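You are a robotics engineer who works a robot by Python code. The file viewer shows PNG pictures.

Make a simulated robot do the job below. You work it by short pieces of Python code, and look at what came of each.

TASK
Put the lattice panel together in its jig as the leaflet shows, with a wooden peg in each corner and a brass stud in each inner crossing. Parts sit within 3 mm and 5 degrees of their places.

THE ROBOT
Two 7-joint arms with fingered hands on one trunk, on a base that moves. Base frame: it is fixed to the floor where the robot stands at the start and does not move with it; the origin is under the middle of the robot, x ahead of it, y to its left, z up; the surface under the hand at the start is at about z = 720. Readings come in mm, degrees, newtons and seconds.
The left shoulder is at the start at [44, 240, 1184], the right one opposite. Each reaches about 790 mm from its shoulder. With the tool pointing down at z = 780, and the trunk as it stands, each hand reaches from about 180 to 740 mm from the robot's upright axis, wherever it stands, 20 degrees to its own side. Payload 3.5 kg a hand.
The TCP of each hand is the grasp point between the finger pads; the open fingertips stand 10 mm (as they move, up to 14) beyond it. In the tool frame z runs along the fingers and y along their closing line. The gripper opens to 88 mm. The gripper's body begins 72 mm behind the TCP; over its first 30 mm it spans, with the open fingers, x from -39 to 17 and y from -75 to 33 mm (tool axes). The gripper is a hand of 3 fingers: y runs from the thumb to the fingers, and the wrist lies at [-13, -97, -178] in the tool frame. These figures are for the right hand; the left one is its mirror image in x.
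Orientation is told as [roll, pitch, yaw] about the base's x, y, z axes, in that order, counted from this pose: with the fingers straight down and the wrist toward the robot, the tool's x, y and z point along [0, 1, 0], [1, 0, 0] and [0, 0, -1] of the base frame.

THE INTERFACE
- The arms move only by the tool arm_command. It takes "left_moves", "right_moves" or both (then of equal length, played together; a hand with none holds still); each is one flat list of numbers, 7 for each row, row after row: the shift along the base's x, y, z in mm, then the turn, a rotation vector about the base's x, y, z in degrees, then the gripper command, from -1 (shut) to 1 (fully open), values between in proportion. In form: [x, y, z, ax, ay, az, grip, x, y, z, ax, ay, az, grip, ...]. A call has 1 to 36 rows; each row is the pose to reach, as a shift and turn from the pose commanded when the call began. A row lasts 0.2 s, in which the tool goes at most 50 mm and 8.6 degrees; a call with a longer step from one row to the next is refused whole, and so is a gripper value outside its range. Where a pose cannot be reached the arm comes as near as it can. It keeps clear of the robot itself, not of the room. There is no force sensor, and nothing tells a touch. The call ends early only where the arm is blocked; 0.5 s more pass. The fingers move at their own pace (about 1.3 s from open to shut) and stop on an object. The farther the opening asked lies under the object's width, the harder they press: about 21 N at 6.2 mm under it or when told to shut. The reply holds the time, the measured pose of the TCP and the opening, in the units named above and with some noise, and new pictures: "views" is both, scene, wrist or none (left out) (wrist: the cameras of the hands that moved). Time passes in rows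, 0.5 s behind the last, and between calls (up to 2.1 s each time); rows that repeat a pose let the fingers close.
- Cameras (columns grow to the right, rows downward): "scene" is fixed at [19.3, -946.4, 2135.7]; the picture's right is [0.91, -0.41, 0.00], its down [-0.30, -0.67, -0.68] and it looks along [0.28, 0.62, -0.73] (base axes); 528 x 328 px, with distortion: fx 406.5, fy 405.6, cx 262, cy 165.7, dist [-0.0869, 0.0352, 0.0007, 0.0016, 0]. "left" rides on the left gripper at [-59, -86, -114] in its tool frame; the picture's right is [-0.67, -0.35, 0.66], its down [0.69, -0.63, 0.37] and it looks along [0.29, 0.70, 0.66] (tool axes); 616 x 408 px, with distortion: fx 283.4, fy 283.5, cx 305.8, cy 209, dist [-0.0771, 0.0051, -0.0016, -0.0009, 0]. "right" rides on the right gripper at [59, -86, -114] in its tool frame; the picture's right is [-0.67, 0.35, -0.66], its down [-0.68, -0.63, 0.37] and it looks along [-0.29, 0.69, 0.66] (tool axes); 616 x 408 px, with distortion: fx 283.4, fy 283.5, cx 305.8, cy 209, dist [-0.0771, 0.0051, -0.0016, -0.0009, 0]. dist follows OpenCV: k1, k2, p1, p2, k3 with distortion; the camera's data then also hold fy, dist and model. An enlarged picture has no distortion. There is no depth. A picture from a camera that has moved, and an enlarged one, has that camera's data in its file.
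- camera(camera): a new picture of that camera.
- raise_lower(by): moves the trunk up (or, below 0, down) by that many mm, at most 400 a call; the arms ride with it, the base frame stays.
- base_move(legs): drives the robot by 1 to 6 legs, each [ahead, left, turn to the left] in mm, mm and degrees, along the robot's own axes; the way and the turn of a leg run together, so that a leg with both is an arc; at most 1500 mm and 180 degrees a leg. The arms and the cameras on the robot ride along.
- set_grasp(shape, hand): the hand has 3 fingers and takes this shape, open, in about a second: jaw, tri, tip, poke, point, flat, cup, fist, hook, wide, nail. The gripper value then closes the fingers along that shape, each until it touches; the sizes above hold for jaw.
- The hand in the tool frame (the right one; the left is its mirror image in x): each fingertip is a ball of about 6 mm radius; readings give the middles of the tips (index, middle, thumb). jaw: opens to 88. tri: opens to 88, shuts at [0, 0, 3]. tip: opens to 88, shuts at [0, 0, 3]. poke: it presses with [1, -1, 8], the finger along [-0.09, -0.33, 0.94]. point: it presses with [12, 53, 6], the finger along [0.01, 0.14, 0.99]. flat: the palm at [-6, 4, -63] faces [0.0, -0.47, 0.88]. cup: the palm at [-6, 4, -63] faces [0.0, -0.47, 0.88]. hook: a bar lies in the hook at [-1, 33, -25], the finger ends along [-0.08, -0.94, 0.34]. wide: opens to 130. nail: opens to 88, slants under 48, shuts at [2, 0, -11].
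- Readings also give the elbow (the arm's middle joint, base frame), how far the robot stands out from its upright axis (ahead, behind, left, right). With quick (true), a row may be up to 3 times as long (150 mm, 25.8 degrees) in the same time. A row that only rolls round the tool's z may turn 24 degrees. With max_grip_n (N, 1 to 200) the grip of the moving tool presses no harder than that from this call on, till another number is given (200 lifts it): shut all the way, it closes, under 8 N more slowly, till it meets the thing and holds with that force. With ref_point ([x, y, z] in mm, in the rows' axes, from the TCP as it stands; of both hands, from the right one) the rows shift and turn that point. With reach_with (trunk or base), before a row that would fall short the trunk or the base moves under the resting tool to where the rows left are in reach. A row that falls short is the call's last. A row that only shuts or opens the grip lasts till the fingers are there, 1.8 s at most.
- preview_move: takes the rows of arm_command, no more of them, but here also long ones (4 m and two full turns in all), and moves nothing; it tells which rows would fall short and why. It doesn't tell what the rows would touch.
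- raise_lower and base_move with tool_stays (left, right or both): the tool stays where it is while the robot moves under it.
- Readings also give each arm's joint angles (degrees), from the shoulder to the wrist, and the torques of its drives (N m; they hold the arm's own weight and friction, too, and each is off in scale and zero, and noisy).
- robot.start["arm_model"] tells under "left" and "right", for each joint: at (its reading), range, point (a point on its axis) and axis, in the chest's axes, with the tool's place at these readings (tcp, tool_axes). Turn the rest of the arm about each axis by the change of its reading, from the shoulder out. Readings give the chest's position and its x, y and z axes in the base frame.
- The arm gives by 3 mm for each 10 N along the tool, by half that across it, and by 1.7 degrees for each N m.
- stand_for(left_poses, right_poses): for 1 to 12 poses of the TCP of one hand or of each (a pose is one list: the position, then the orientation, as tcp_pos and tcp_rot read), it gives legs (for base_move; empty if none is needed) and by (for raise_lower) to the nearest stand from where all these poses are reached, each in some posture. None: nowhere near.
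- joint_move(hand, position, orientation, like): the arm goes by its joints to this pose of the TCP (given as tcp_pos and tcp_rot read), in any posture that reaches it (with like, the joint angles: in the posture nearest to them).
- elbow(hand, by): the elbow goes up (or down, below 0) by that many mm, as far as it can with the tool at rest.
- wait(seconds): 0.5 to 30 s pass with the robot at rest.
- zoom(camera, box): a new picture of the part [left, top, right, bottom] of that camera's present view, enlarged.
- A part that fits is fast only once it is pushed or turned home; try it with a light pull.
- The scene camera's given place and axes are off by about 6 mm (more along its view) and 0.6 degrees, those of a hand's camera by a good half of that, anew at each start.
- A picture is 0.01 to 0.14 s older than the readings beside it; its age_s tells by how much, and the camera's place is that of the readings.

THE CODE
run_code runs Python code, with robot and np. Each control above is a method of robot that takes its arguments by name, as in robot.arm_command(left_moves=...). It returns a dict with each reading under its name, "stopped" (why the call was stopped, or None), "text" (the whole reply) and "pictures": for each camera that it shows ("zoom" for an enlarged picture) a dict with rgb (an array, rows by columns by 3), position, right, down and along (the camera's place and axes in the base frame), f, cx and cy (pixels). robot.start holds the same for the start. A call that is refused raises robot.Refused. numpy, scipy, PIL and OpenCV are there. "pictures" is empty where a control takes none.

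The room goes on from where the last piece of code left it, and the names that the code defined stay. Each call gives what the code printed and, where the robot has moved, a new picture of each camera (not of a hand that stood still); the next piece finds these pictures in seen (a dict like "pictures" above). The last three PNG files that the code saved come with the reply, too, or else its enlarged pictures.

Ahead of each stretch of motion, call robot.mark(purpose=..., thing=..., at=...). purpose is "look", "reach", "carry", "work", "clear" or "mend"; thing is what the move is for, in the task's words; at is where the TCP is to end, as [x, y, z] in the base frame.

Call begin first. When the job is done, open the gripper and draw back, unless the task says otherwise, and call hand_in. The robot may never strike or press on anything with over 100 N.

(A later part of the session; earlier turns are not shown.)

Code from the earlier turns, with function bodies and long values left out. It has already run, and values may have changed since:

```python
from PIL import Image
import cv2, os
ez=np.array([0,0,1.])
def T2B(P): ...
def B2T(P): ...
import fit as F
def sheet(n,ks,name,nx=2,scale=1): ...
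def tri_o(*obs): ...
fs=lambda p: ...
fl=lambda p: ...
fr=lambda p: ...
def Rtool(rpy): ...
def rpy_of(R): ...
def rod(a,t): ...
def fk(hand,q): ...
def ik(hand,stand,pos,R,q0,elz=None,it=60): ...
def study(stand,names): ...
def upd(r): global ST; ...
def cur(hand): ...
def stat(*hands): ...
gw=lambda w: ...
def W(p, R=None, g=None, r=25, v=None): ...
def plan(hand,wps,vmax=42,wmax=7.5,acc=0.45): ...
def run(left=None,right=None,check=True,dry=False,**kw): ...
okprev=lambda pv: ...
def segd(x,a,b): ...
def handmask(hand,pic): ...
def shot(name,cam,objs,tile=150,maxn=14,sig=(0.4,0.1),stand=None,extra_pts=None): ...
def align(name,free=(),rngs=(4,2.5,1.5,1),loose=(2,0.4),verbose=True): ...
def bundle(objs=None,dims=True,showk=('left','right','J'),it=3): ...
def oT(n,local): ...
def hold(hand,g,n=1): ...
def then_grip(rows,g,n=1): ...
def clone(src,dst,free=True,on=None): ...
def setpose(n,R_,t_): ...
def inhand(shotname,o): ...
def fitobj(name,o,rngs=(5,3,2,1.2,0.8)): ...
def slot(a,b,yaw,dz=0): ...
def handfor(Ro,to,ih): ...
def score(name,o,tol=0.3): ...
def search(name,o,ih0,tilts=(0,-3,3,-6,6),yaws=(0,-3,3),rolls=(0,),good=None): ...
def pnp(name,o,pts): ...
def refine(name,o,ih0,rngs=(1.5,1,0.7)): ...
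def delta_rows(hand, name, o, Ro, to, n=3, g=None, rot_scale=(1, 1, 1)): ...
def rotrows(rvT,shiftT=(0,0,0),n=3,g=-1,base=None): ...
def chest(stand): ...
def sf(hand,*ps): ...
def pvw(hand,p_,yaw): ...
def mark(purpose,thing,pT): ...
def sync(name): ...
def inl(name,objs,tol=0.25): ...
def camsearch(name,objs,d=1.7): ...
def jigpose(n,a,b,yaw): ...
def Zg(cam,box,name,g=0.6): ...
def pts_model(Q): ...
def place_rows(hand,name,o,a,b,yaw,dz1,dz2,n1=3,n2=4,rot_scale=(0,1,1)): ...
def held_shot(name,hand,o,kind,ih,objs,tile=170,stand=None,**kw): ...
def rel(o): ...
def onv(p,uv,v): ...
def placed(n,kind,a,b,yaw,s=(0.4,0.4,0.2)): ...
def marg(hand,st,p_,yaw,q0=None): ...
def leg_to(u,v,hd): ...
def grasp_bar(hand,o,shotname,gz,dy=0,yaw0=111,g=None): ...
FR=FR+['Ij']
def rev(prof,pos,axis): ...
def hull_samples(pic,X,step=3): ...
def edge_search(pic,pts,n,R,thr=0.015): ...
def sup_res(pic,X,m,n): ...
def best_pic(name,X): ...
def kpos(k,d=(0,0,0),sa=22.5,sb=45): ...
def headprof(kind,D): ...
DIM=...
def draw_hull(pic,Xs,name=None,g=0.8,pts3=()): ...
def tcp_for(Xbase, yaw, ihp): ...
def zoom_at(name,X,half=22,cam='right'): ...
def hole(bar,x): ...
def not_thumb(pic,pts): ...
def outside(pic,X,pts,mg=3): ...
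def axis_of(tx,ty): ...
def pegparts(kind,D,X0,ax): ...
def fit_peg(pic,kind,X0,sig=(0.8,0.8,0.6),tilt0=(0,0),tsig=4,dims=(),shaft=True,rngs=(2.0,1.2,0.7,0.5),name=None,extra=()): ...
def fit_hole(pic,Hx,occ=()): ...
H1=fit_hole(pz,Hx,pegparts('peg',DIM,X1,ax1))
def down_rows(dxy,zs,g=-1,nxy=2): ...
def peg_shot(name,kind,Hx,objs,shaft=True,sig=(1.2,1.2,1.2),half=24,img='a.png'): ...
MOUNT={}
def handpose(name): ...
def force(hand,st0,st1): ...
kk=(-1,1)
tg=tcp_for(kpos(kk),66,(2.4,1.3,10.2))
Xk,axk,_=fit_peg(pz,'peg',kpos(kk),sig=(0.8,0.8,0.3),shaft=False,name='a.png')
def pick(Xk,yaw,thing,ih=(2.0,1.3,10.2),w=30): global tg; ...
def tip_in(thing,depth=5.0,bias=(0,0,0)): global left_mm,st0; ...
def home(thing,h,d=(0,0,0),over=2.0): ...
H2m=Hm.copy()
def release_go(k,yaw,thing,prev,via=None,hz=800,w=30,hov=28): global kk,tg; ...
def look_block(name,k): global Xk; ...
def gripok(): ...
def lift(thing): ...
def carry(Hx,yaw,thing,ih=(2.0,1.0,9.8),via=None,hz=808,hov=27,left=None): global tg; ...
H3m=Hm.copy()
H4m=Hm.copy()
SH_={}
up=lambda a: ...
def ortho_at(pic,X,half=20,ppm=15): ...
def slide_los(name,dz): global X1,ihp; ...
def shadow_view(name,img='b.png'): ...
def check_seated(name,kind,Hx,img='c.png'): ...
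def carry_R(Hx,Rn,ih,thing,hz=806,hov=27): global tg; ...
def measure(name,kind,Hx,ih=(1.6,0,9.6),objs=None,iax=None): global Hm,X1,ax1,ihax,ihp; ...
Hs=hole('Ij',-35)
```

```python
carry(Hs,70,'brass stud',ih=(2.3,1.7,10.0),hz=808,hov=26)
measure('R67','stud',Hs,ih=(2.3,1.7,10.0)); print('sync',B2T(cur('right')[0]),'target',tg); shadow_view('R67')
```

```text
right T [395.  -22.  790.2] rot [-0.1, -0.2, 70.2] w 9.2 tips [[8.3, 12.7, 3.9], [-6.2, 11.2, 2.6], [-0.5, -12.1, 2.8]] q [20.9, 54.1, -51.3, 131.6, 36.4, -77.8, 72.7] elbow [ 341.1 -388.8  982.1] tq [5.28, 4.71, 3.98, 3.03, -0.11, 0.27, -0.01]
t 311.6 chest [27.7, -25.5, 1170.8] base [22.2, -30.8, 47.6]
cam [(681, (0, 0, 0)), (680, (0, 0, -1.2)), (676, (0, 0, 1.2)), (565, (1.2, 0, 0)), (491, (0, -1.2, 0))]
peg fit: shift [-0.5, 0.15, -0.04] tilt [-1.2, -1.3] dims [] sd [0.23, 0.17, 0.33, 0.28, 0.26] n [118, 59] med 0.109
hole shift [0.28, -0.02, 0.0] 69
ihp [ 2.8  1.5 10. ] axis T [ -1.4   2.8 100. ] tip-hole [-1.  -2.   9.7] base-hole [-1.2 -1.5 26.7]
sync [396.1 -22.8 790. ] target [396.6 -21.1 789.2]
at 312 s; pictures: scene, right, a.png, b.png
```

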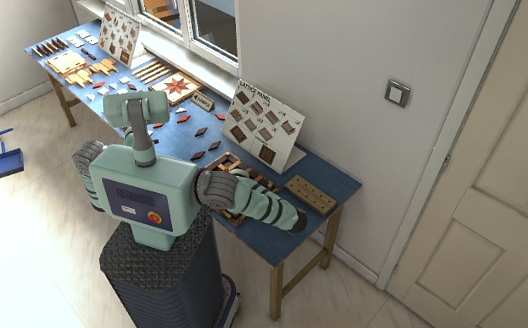

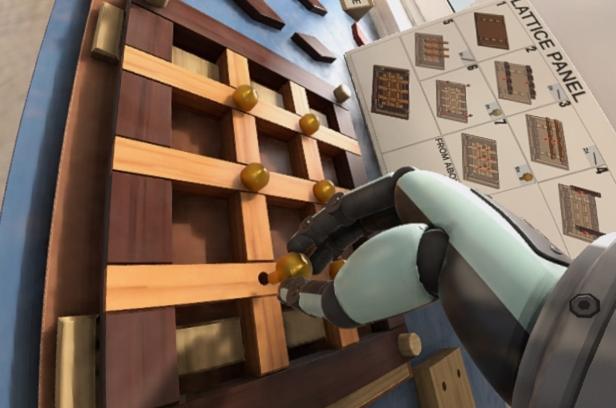

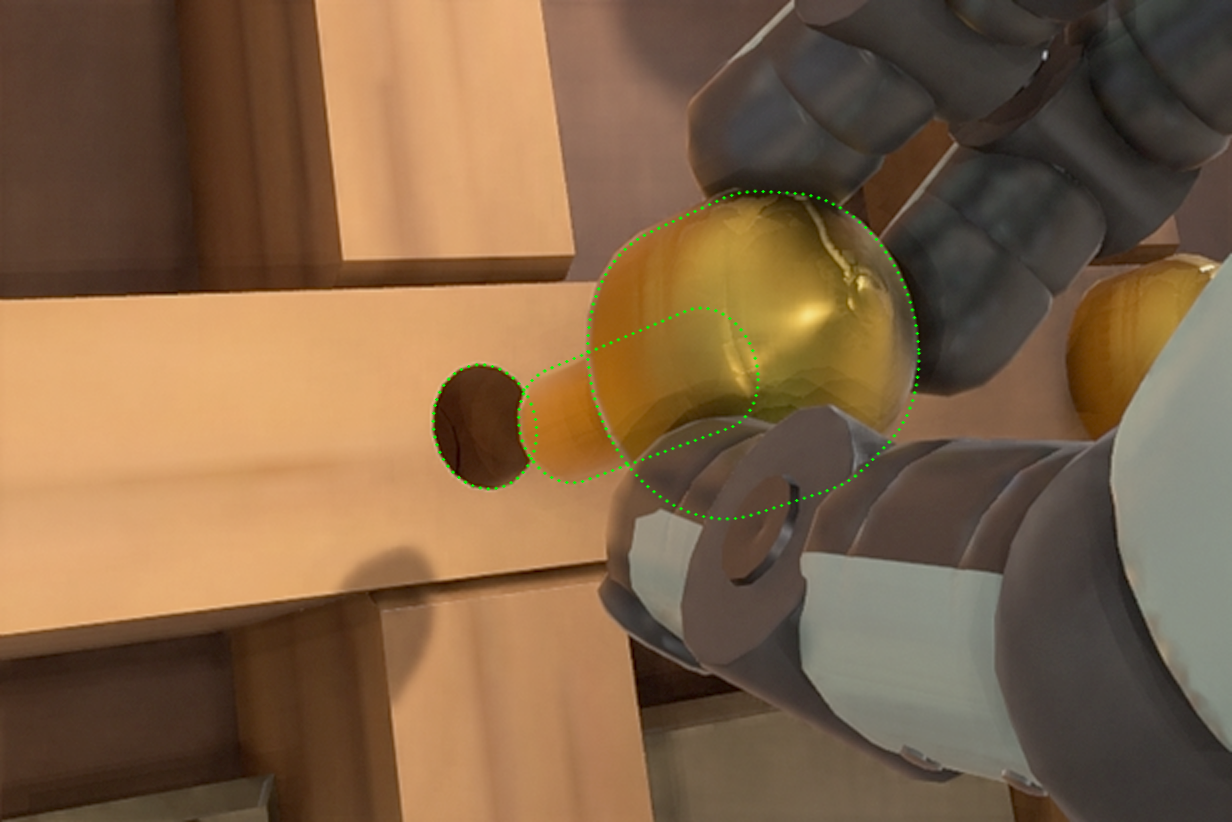

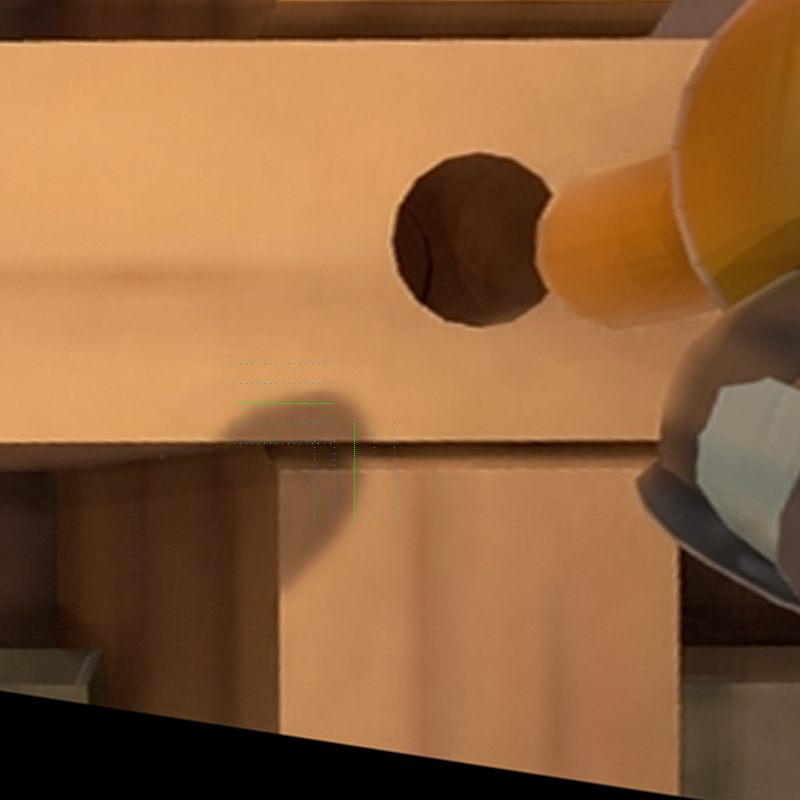

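```python
slide_los('R67',-0.4)
tip_in('brass stud',bias=(0.0,0.1,0))
pz,X,ax=peg_shot('R68','stud',Hm,['J']+FR,shaft=False,sig=(0.6,0.6,0.3))
```

```text
ihp [ 2.6  1.7 10.4] tip-hole [-0.7 -1.9  9.3] base-hole [-0.9 -1.4 26.3]
right T [395.6 -19.7 774.3] rot [-0.1, -0.2, 70.2] w 9.2 tips [[8.3, 12.7, 3.9], [-6.2, 11.2, 2.6], [-0.5, -12.1, 2.8]] q [20.2, 52.9, -52.2, 129.1, 33.8, -75.2, 71.6] elbow [ 335.8 -387.6  977.3] tq [5.44, 5.08, 3.88, 2.89, -0.28, 0.24, -0.04]
t 313.4 chest [27.6, -25.4, 1170.8] base [22.2, -30.8, 47.6]
force [-0.4  0.5 -0.1]
cam [(621, (0, 0, -1.2)), (619, (0, 0, 0)), (565, (0, 0, 1.2)), (523, (1.2, 0, 0)), (473, (0, -1.2, 0))]
peg fit: shift [0.14, 0.3, -0.06] tilt [2.6, -0.7] dims [] sd [0.24, 0.21, 0.24, 1.35, 1.36] n [128] med 0.094
base - hole [-0.11, 0.99, 12.14] in hand [2.7, 2.0, 10.5]
at 313 s; pictures: scene, right, a.png
```

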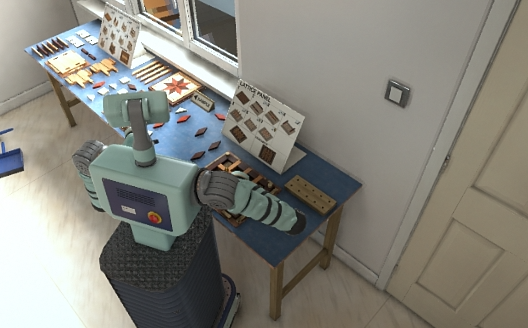

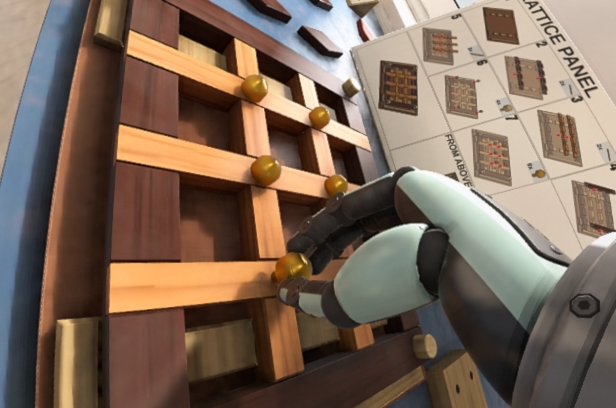

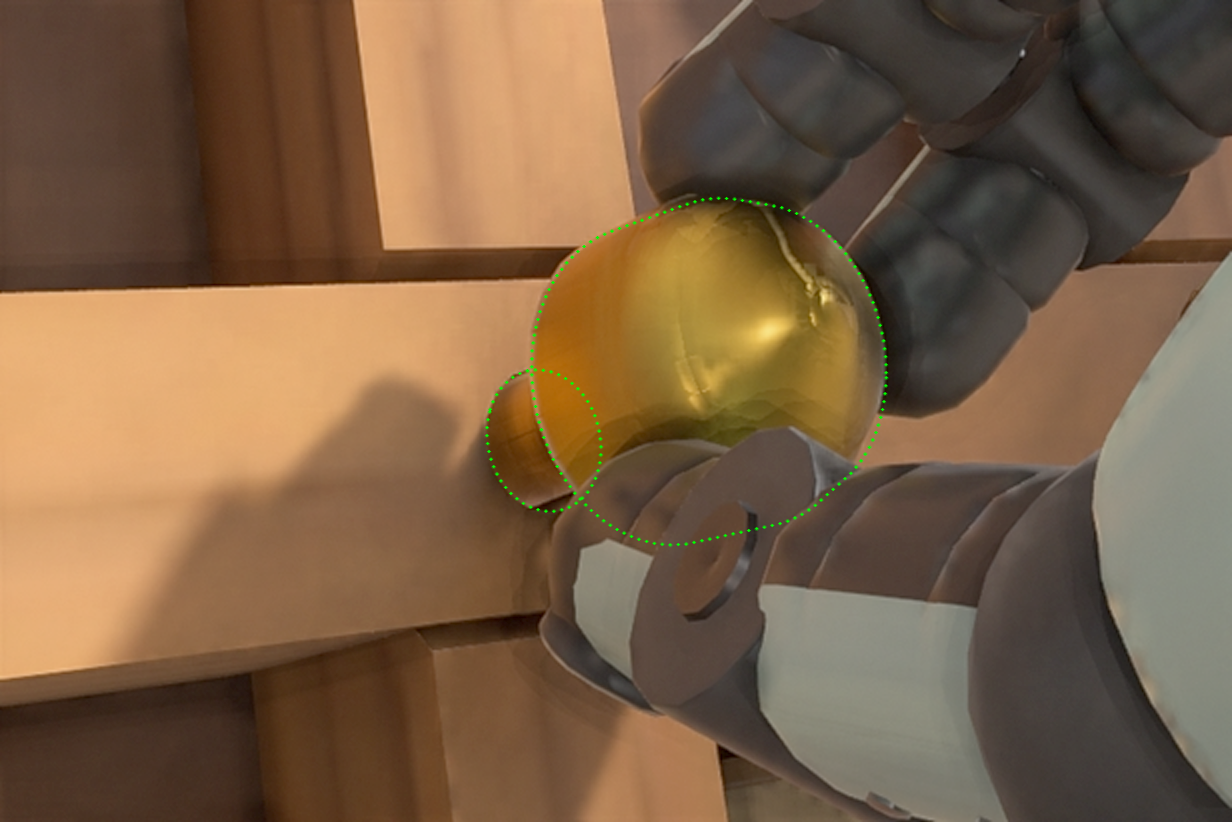

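```python
home('brass stud',12.1,(0.1,-0.8,0))
pz,X,ax=peg_shot('R69','stud',Hm,['J']+FR,shaft=False,sig=(0.6,0.6,1.0)); SH_['I-']=Hm.copy()
ALL={'FR':('peg',H1),'FL':('peg',H2m),'NL':('peg',H3m),'NR':('peg',H4m),**{k:('stud',v) for k,v in SH_.items()}}
pts=np.array([v[1]+[0,0,6] for v in ALL.values()]); Rm,tm=MOUNT['right']
res=[]
for u_ in range(360,620,30):
  for v_ in range(-260,-40,30):
    for z_ in (840,870,900,930):
      for yw in (70,80,90,100,110,120):
        Rt_=Rtool([0,0,yw]); C=T2B([u_,v_,z_])+Rt_@tm; Rc=Rm@Rt_.T; x=(pts-C)@Rc.T
        if (x[:,2]<40).any(): continue
        xn=x[:,:2]/x[:,2:]; r2=(xn**2).sum(1); q=xn*(1-0.0771*r2+0.0051*r2**2)[:,None]*283.4+[305.8,209]
        ok=(q[:,0]>18)&(q[:,0]<600)&(q[:,1]>18)&(q[:,1]<392)&~((q[:,0]>285)&(q[:,1]>140))
        res.append((-ok.sum(),np.linalg.norm(np.array([u_,v_,z_])-[396,-20,765])+1.5*abs(yw-70),u_,v_,z_,yw))
res.sort()
for r_ in res[:10]: print(r_,pvw('right',r_[2:5],r_[5])[:70])
```

```text
right T [396.4 -20.7 762.3] rot [-0.1, -0.3, 70.2] w 9.5 tips [[8.4, 12.3, 3.6], [-6.2, 11.2, 2.6], [-0.5, -12.1, 2.8]] q [19.4, 52.3, -52.8, 126.9, 31.7, -72.6, 70.6] elbow [ 331.3 -390.2  973.5] tq [3.69, 5.57, 2.17, 1.54, 0.49, -0.35, -0.08]
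t 314.8 chest [26.7, -25.6, 1170.4] base [22.2, -30.8, 47.6]
force [0.6 1.8 4.5]
cam [(563, (0, 0, 0)), (540, (0, 0, 1.2)), (523, (0, 0, -1.2)), (499, (0, -1.2, 0)), (479, (-1.2, 0, 0))]
peg fit: shift [0.29, 0.35, 0.21] tilt [-1.3, -2.1] dims [] sd [0.27, 0.23, 0.3, 1.3, 1.12] n [129] med 0.066
base - hole [0.61, 0.13, -0.24] in hand [2.6, 2.2, 10.2]
(np.int64(-10), np.float64(169.413694841946), 420, -50, 930, 70) every row is in reach
(np.int64(-10), np.float64(177.2032731074683), 420, -80, 930, 70) right hand would fall short: row 1 (row 1: joint 4 at its end (1 is at
(np.int64(-10), np.float64(184.413694841946), 420, -50, 930, 80) every row is in reach
(np.int64(-10), np.float64(187.29272074701996), 450, -80, 900, 90) every row is in reach
(np.int64(-10), np.float64(189.47559209565753), 420, -110, 930, 70) right hand would fall short: row 1 (row 1: joint 4 at its end (1 is at
(np.int64(-10), np.float64(192.2032731074683), 420, -80, 930, 80) every row is in reach
(np.int64(-10), np.float64(201.0), 450, -110, 900, 90) every row is in reach
(np.int64(-10), np.float64(204.47559209565753), 420, -110, 930, 80) right hand would fall short: row 1 (row 1: joint 4 at its end (1 is at
(np.int64(-10), np.float64(205.4288197892399), 420, -140, 930, 70) right hand would fall short: row 1 (row 1: joint 4 at its end (1 is at
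(np.int64(-10), np.float64(206.8054387219416), 480, -110, 870, 100) every row is in reach
at 315 s; pictures: scene, right, a.png
```

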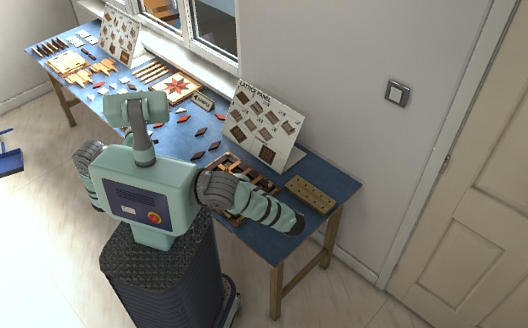

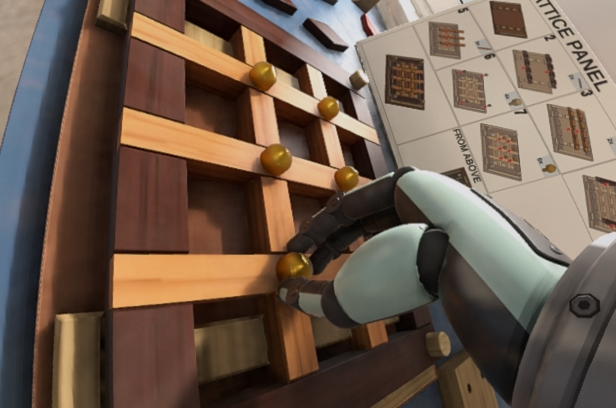

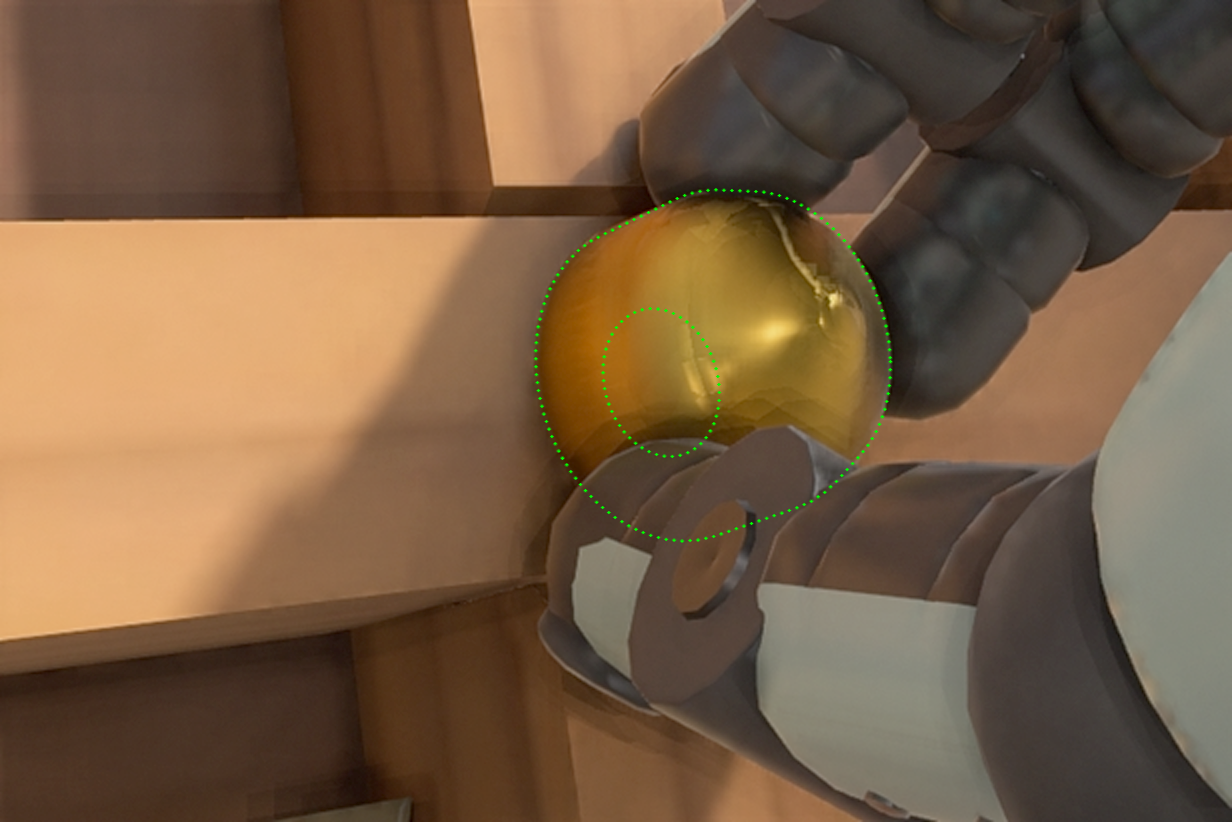

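```python
p0=B2T(cur('right')[0]); end=np.array([455,-120,895.])
mark('clear','brass stud',end)
run(right=np.array([[0,0,1.5,0,0,0,-1],[0,0,1.5,0,0,0,gw(28)]],float))
p0=B2T(cur('right')[0])
run(right=plan('right',[W(np.r_[p0[:2],803],None,gw(28),r=16,v=22),W(end,95,1)])); stat()
shot('R70','right',['J']+FR,tile=130,maxn=14); align('R70',verbose=False); camsearch('R70',FR,d=1.2)
Zg('right',[0,10,400,400],'a.png',0.8) if False else None
pz=robot.zoom(camera='right',box=[0,20,420,400])
```

```text
left T [214.9 394.8 865. ] rot [-0.1, 0.0, 87.9] w 83.2 tips [[-6.2, 50.2, 2.4], [10.3, 49.0, 3.8], [0.0, -50.3, 1.4]] q [5.2, 14.0, -4.3, 136.0, 37.6, -137.3, 94.5] elbow [-63.3 271.2 875. ] tq [4.7, 1.3, 0.9, 4.35, -0.22, -0.04, -0.02]
right T [ 456.3 -119.1  895.3] rot [0.0, -0.3, 94.9] w 81.3 tips [[7.5, 47.9, 2.7], [-7.4, 47.7, 3.8], [0.0, -47.5, 2.7]] q [30.9, 95.6, -48.2, 132.5, 82.5, -34.8, 14.4] elbow [ 350.7 -466.9 1189.9] tq [5.63, 8.71, 4.86, 0.21, 0.2, 0.26, 0.06]
t 318.6 chest [28.2, -24.9, 1171.7] base [22.2, -30.8, 47.6]
Traceback (most recent call last):
  File "code147", line 6, in <module>
    shot('R70','right',['J']+FR,tile=130,maxn=14); align('R70',verbose=False); camsearch('R70',FR,d=1.2)
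    ~~~~^^^^^^^^^^^^^^^^^^^^^^^^^^^^^^^^^^^^^^^^^
  File "code16", line 18, in shot
    masks=[handmask(cam,pic)] if cam!='scene' else []
           ~~~~~~~~^^^^^^^^^
  File "code16", line 3, in handmask
    p0,R_=cur(hand); tips=np.array(ST[hand+'_fingertips'])@R_.T+p0; tp=proj(pic,tips)
                                                                       ~~~~^^^^^^^^^^
  File "code3", line 6, in proj
    Q=(P.reshape(-1,3)-p['position'])@Rm(p).T
                                      ~~^^^
TypeError: 'numpy.ndarray' object is not callable
at 319 s; pictures: scene, right
```

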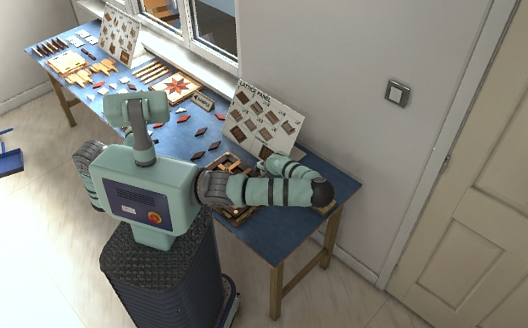

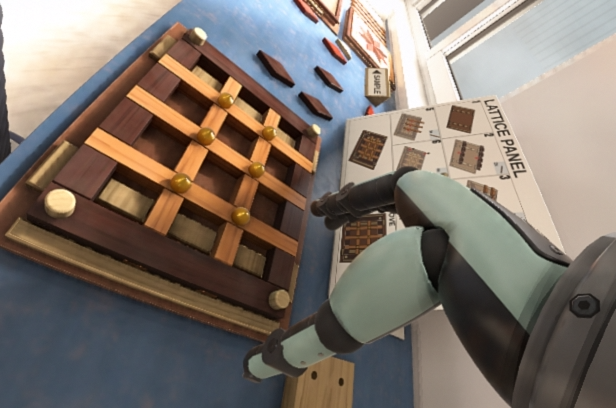

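```python
Rm=lambda p:np.array([p['right'],p['down'],p['along']],float)
shot('R70','right',['J']+FR,tile=120,maxn=14); align('R70',verbose=False); camsearch('R70',FR,d=1.2)
ims=[]
for k,(kind,Hx) in ALL.items():
    pz=zoom_at('R70',Hx+[0,0,5],20); print(k,end=' ')
    X,ax,_=fit_peg(pz,kind,Hx,sig=(0.4,0.4,2.0),tsig=1.0,shaft=False)
    im=draw_hull(pz,[pegparts(kind,DIM,Hx,ez)[0]],None,g=0.8); h,w=im.shape[:2]
    ims.append(cv2.resize(im[h//2-300:h//2+300,w//2-300:w//2+300],(300,300),interpolation=cv2.INTER_AREA))
Image.fromarray(np.vstack([np.hstack(ims[:5]),np.hstack(ims[5:])])).save('a.png')
n=len(F.SH['R70']['pics']); sheet('R70',range(min(n-10,9)),'b.png',nx=3)
pz=robot.zoom(camera='right',box=[0,15,400,350])['pictures']['zoom']; Image.fromarray(cv2.resize(pz['rgb'],None,fx=2,fy=2,interpolation=cv2.INTER_CUBIC)).save('c.png')
```

```text
cam [(871, (0, 0, -1.2)), (864, (0, 0, 0)), (848, (0, 0, 1.2)), (763, (1.2, 0, 0)), (696, (-1.2, 0, 0))]
FR peg fit: shift [-0.06, -0.11, 0.06] tilt [0.1, 0.7] dims [] sd [0.24, 0.3, 0.57, 0.93, 0.89] n [49] med 0.054
FL peg fit: shift [0.34, -0.05, 0.13] tilt [-1.0, 0.0] dims [] sd [0.11, 0.39, 0.24, 0.58, 0.58] n [82] med 0.122
NL peg fit: shift [0.06, -0.04, -0.07] tilt [-0.0, 0.5] dims [] sd [0.18, 0.34, 0.25, 0.66, 0.47] n [102] med 0.132
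NR peg fit: shift [1.07, -1.12, 1.77] tilt [-0.8, 0.2] dims [] sd [0.15, 0.12, 0.58, 0.57, 0.46] n [180] med 0.047
G+ peg fit: shift [-0.18, 0.08, -0.65] tilt [0.2, 0.8] dims [] sd [0.08, 0.37, 0.31, 0.83, 0.66] n [88] med 0.107
G- peg fit: shift [0.43, -0.02, -0.3] tilt [-0.3, -1.1] dims [] sd [0.11, 0.35, 0.31, 0.73, 0.6] n [100] med 0.085
H+ peg fit: shift [0.1, -0.05, -0.15] tilt [-0.4, 0.7] dims [] sd [0.06, 0.36, 0.37, 0.8, 0.63] n [104] med 0.086
H- peg fit: shift [0.38, -0.24, -0.04] tilt [0.5, -1.1] dims [] sd [0.1, 0.34, 0.37, 0.81, 0.65] n [115] med 0.115
I+ peg fit: shift [0.5, -0.19, -0.51] tilt [-0.3, -0.1] dims [] sd [0.09, 0.32, 0.45, 0.91, 0.67] n [115] med 0.097
I- peg fit: shift [0.69, -0.19, -1.04] tilt [0.2, 0.0] dims [] sd [0.07, 0.28, 0.46, 0.92, 0.58] n [131] med 0.093
at 342 s; pictures: a.png, b.png, c.png
```

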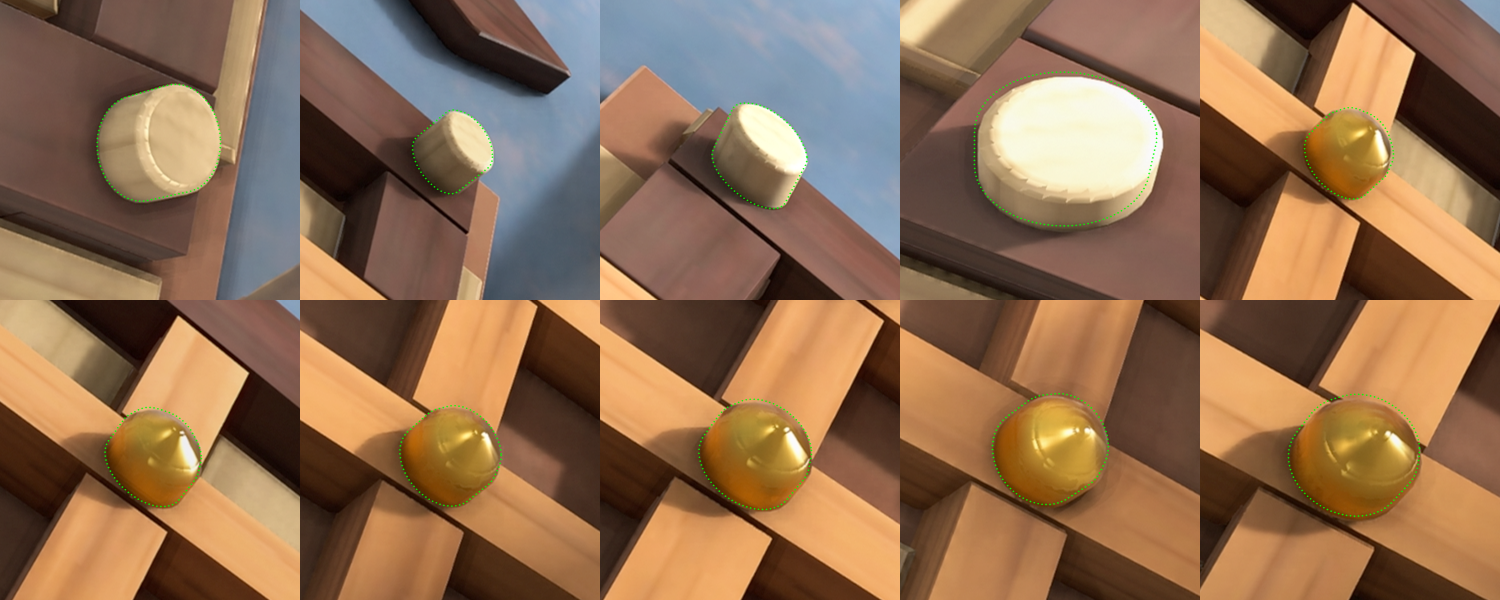

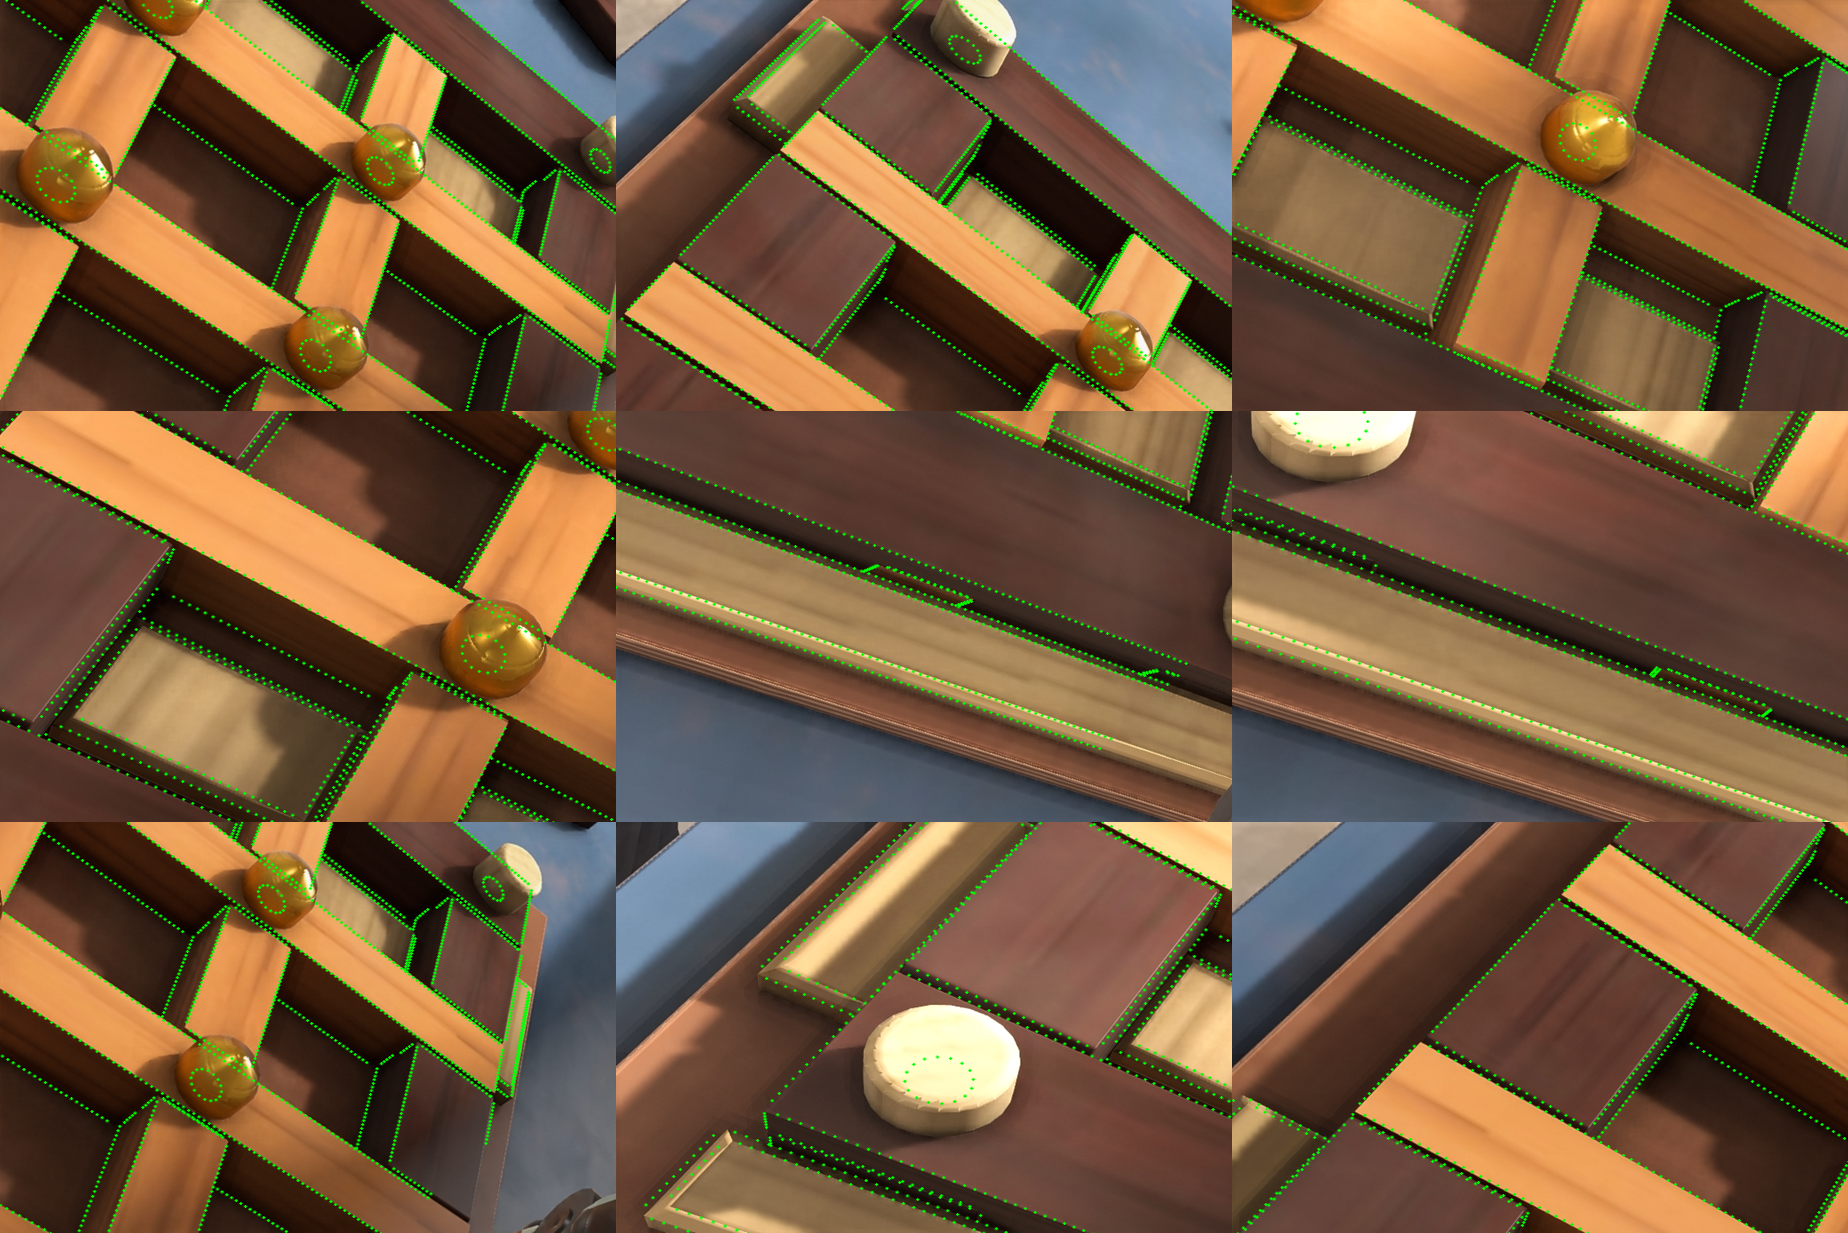

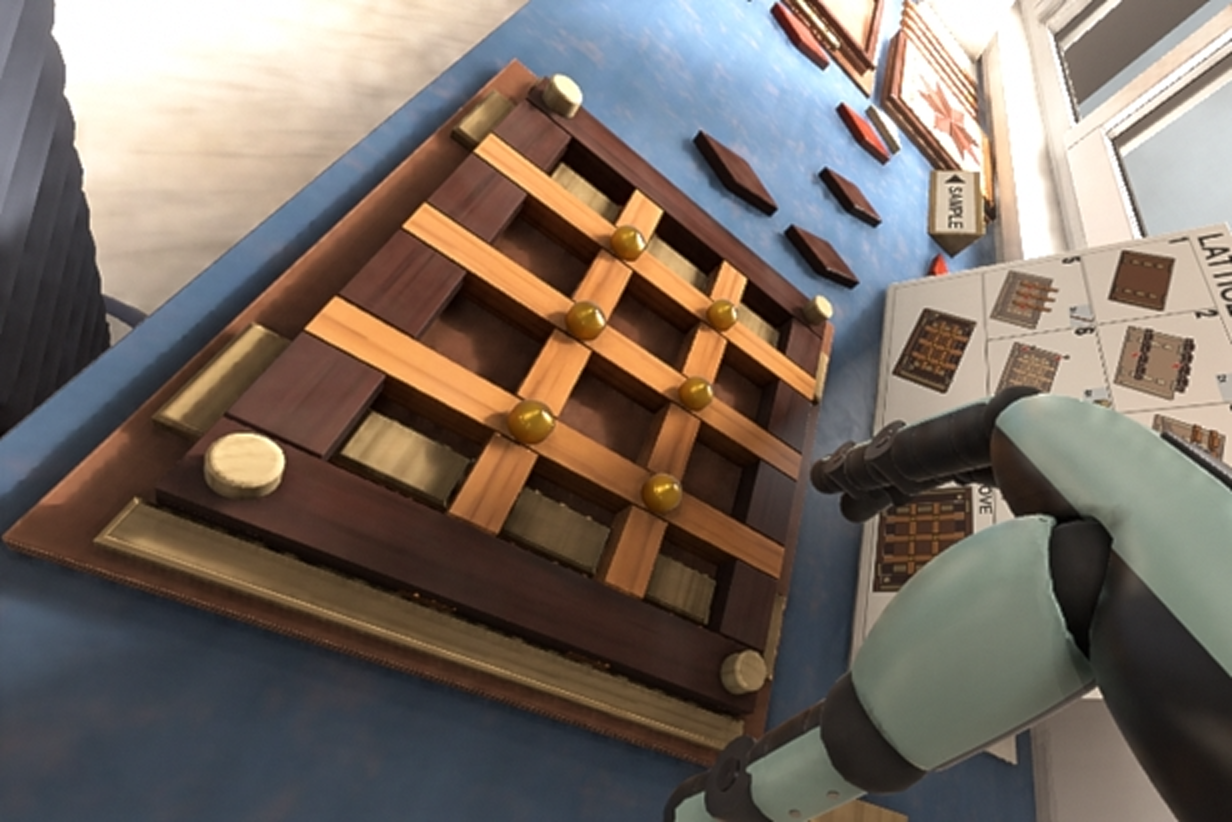

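```python
pz=zoom_at('R70',H4m+T2B([-4,-4,3]),26)
im=ortho_at(pz,H4m+T2B([-4,-4,0]),half=24,ppm=16).copy(); im=(255*(im/255.)**0.65).astype(np.uint8)
# expected shadow of a seated peg: head outline shifted by 0.8 mm per mm of height along (-1,-1)
for h in (0,13.2):
    for a in np.linspace(0,2*np.pi,90):
        x=9.3*np.cos(a)-0.8*h; y=9.3*np.sin(a)-0.8*h
        cv2.circle(im,(int((x+4+24)*16),int((24-(y+4))*16)),1,(0,255,0),-1)
Image.fromarray(im).save('a.png')
s0=robot.start['pictures']['scene']['rgb']; s1=robot.camera(camera='scene')['pictures']['scene']['rgb']
up=lambda a:cv2.resize(a[0:250,10:380],None,fx=2.4,fy=2.4,interpolation=cv2.INTER_CUBIC)
Image.fromarray(np.vstack([up(s0),up(s1)])).save('b.png')
pl=robot.zoom(camera='right',box=[335,90,575,300])['pictures']['zoom']; Image.fromarray(cv2.resize(pl['rgb'],None,fx=2,fy=2,interpolation=cv2.INTER_CUBIC)).save('c.png')
```

```text
at 346 s; pictures: a.png, b.png, c.png
```

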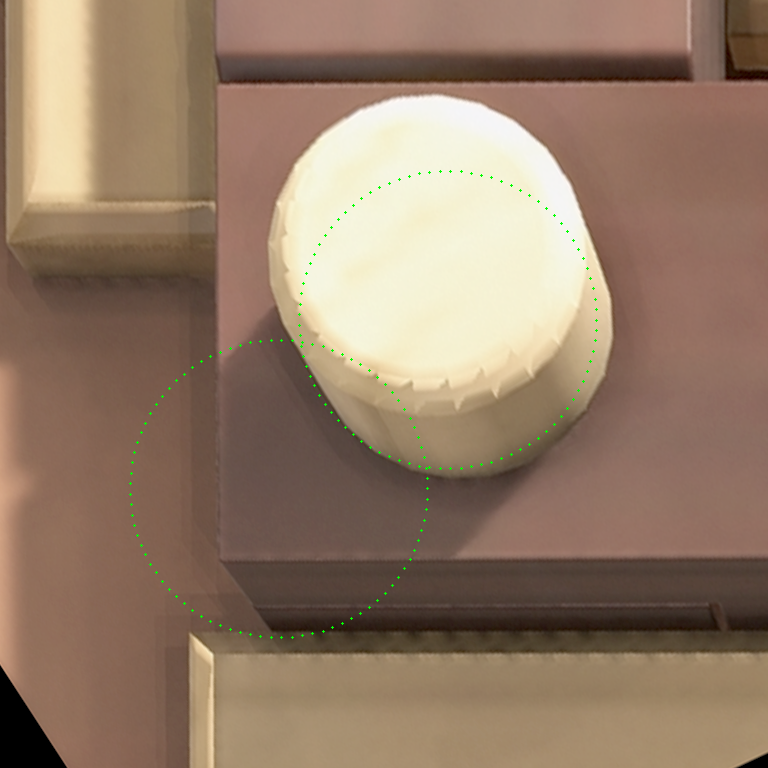

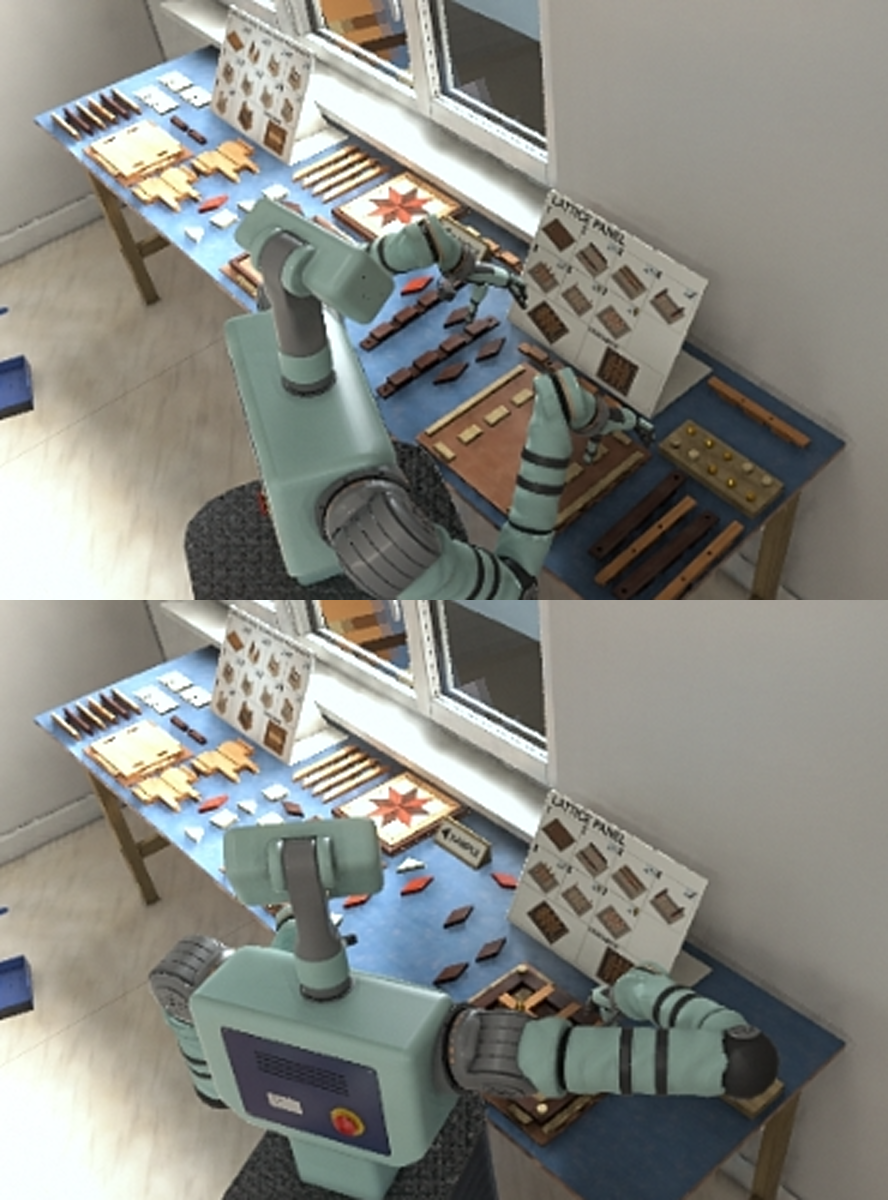

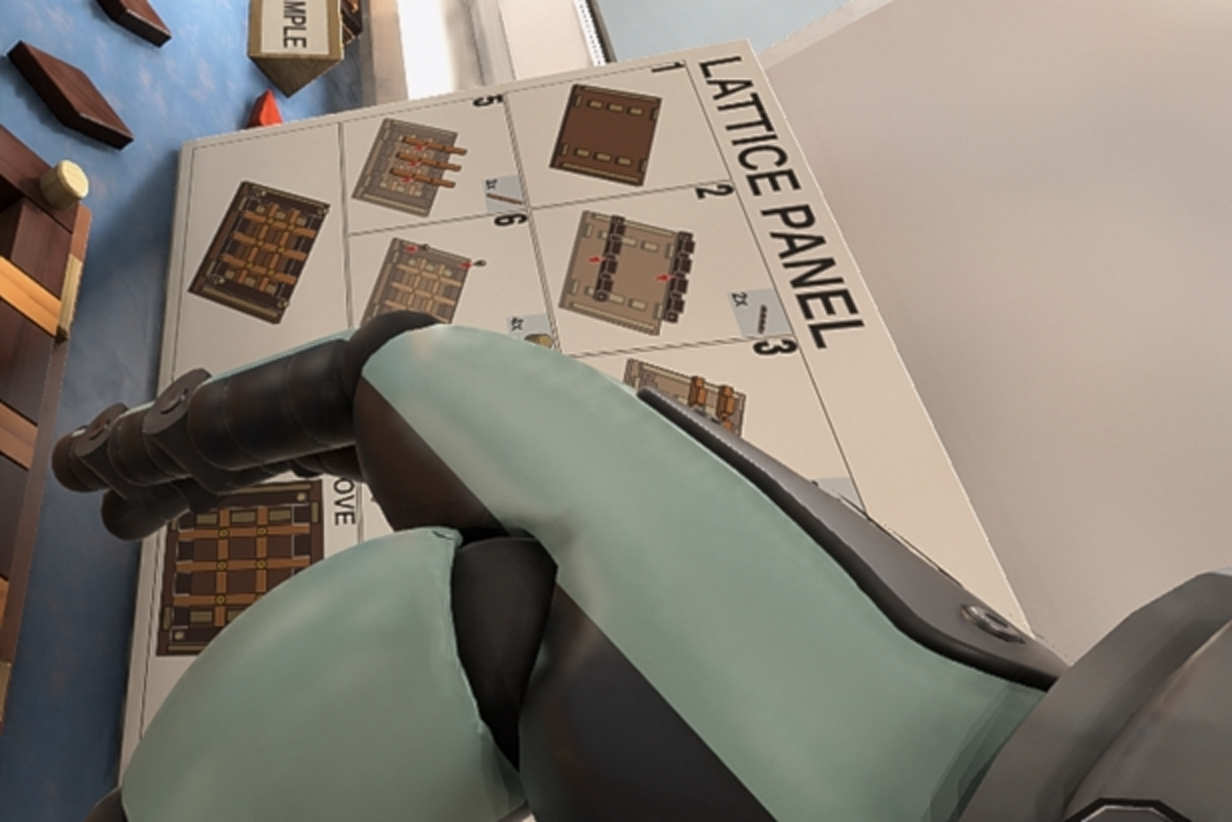

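Request:
hand_in()

```text
Handed in.
```

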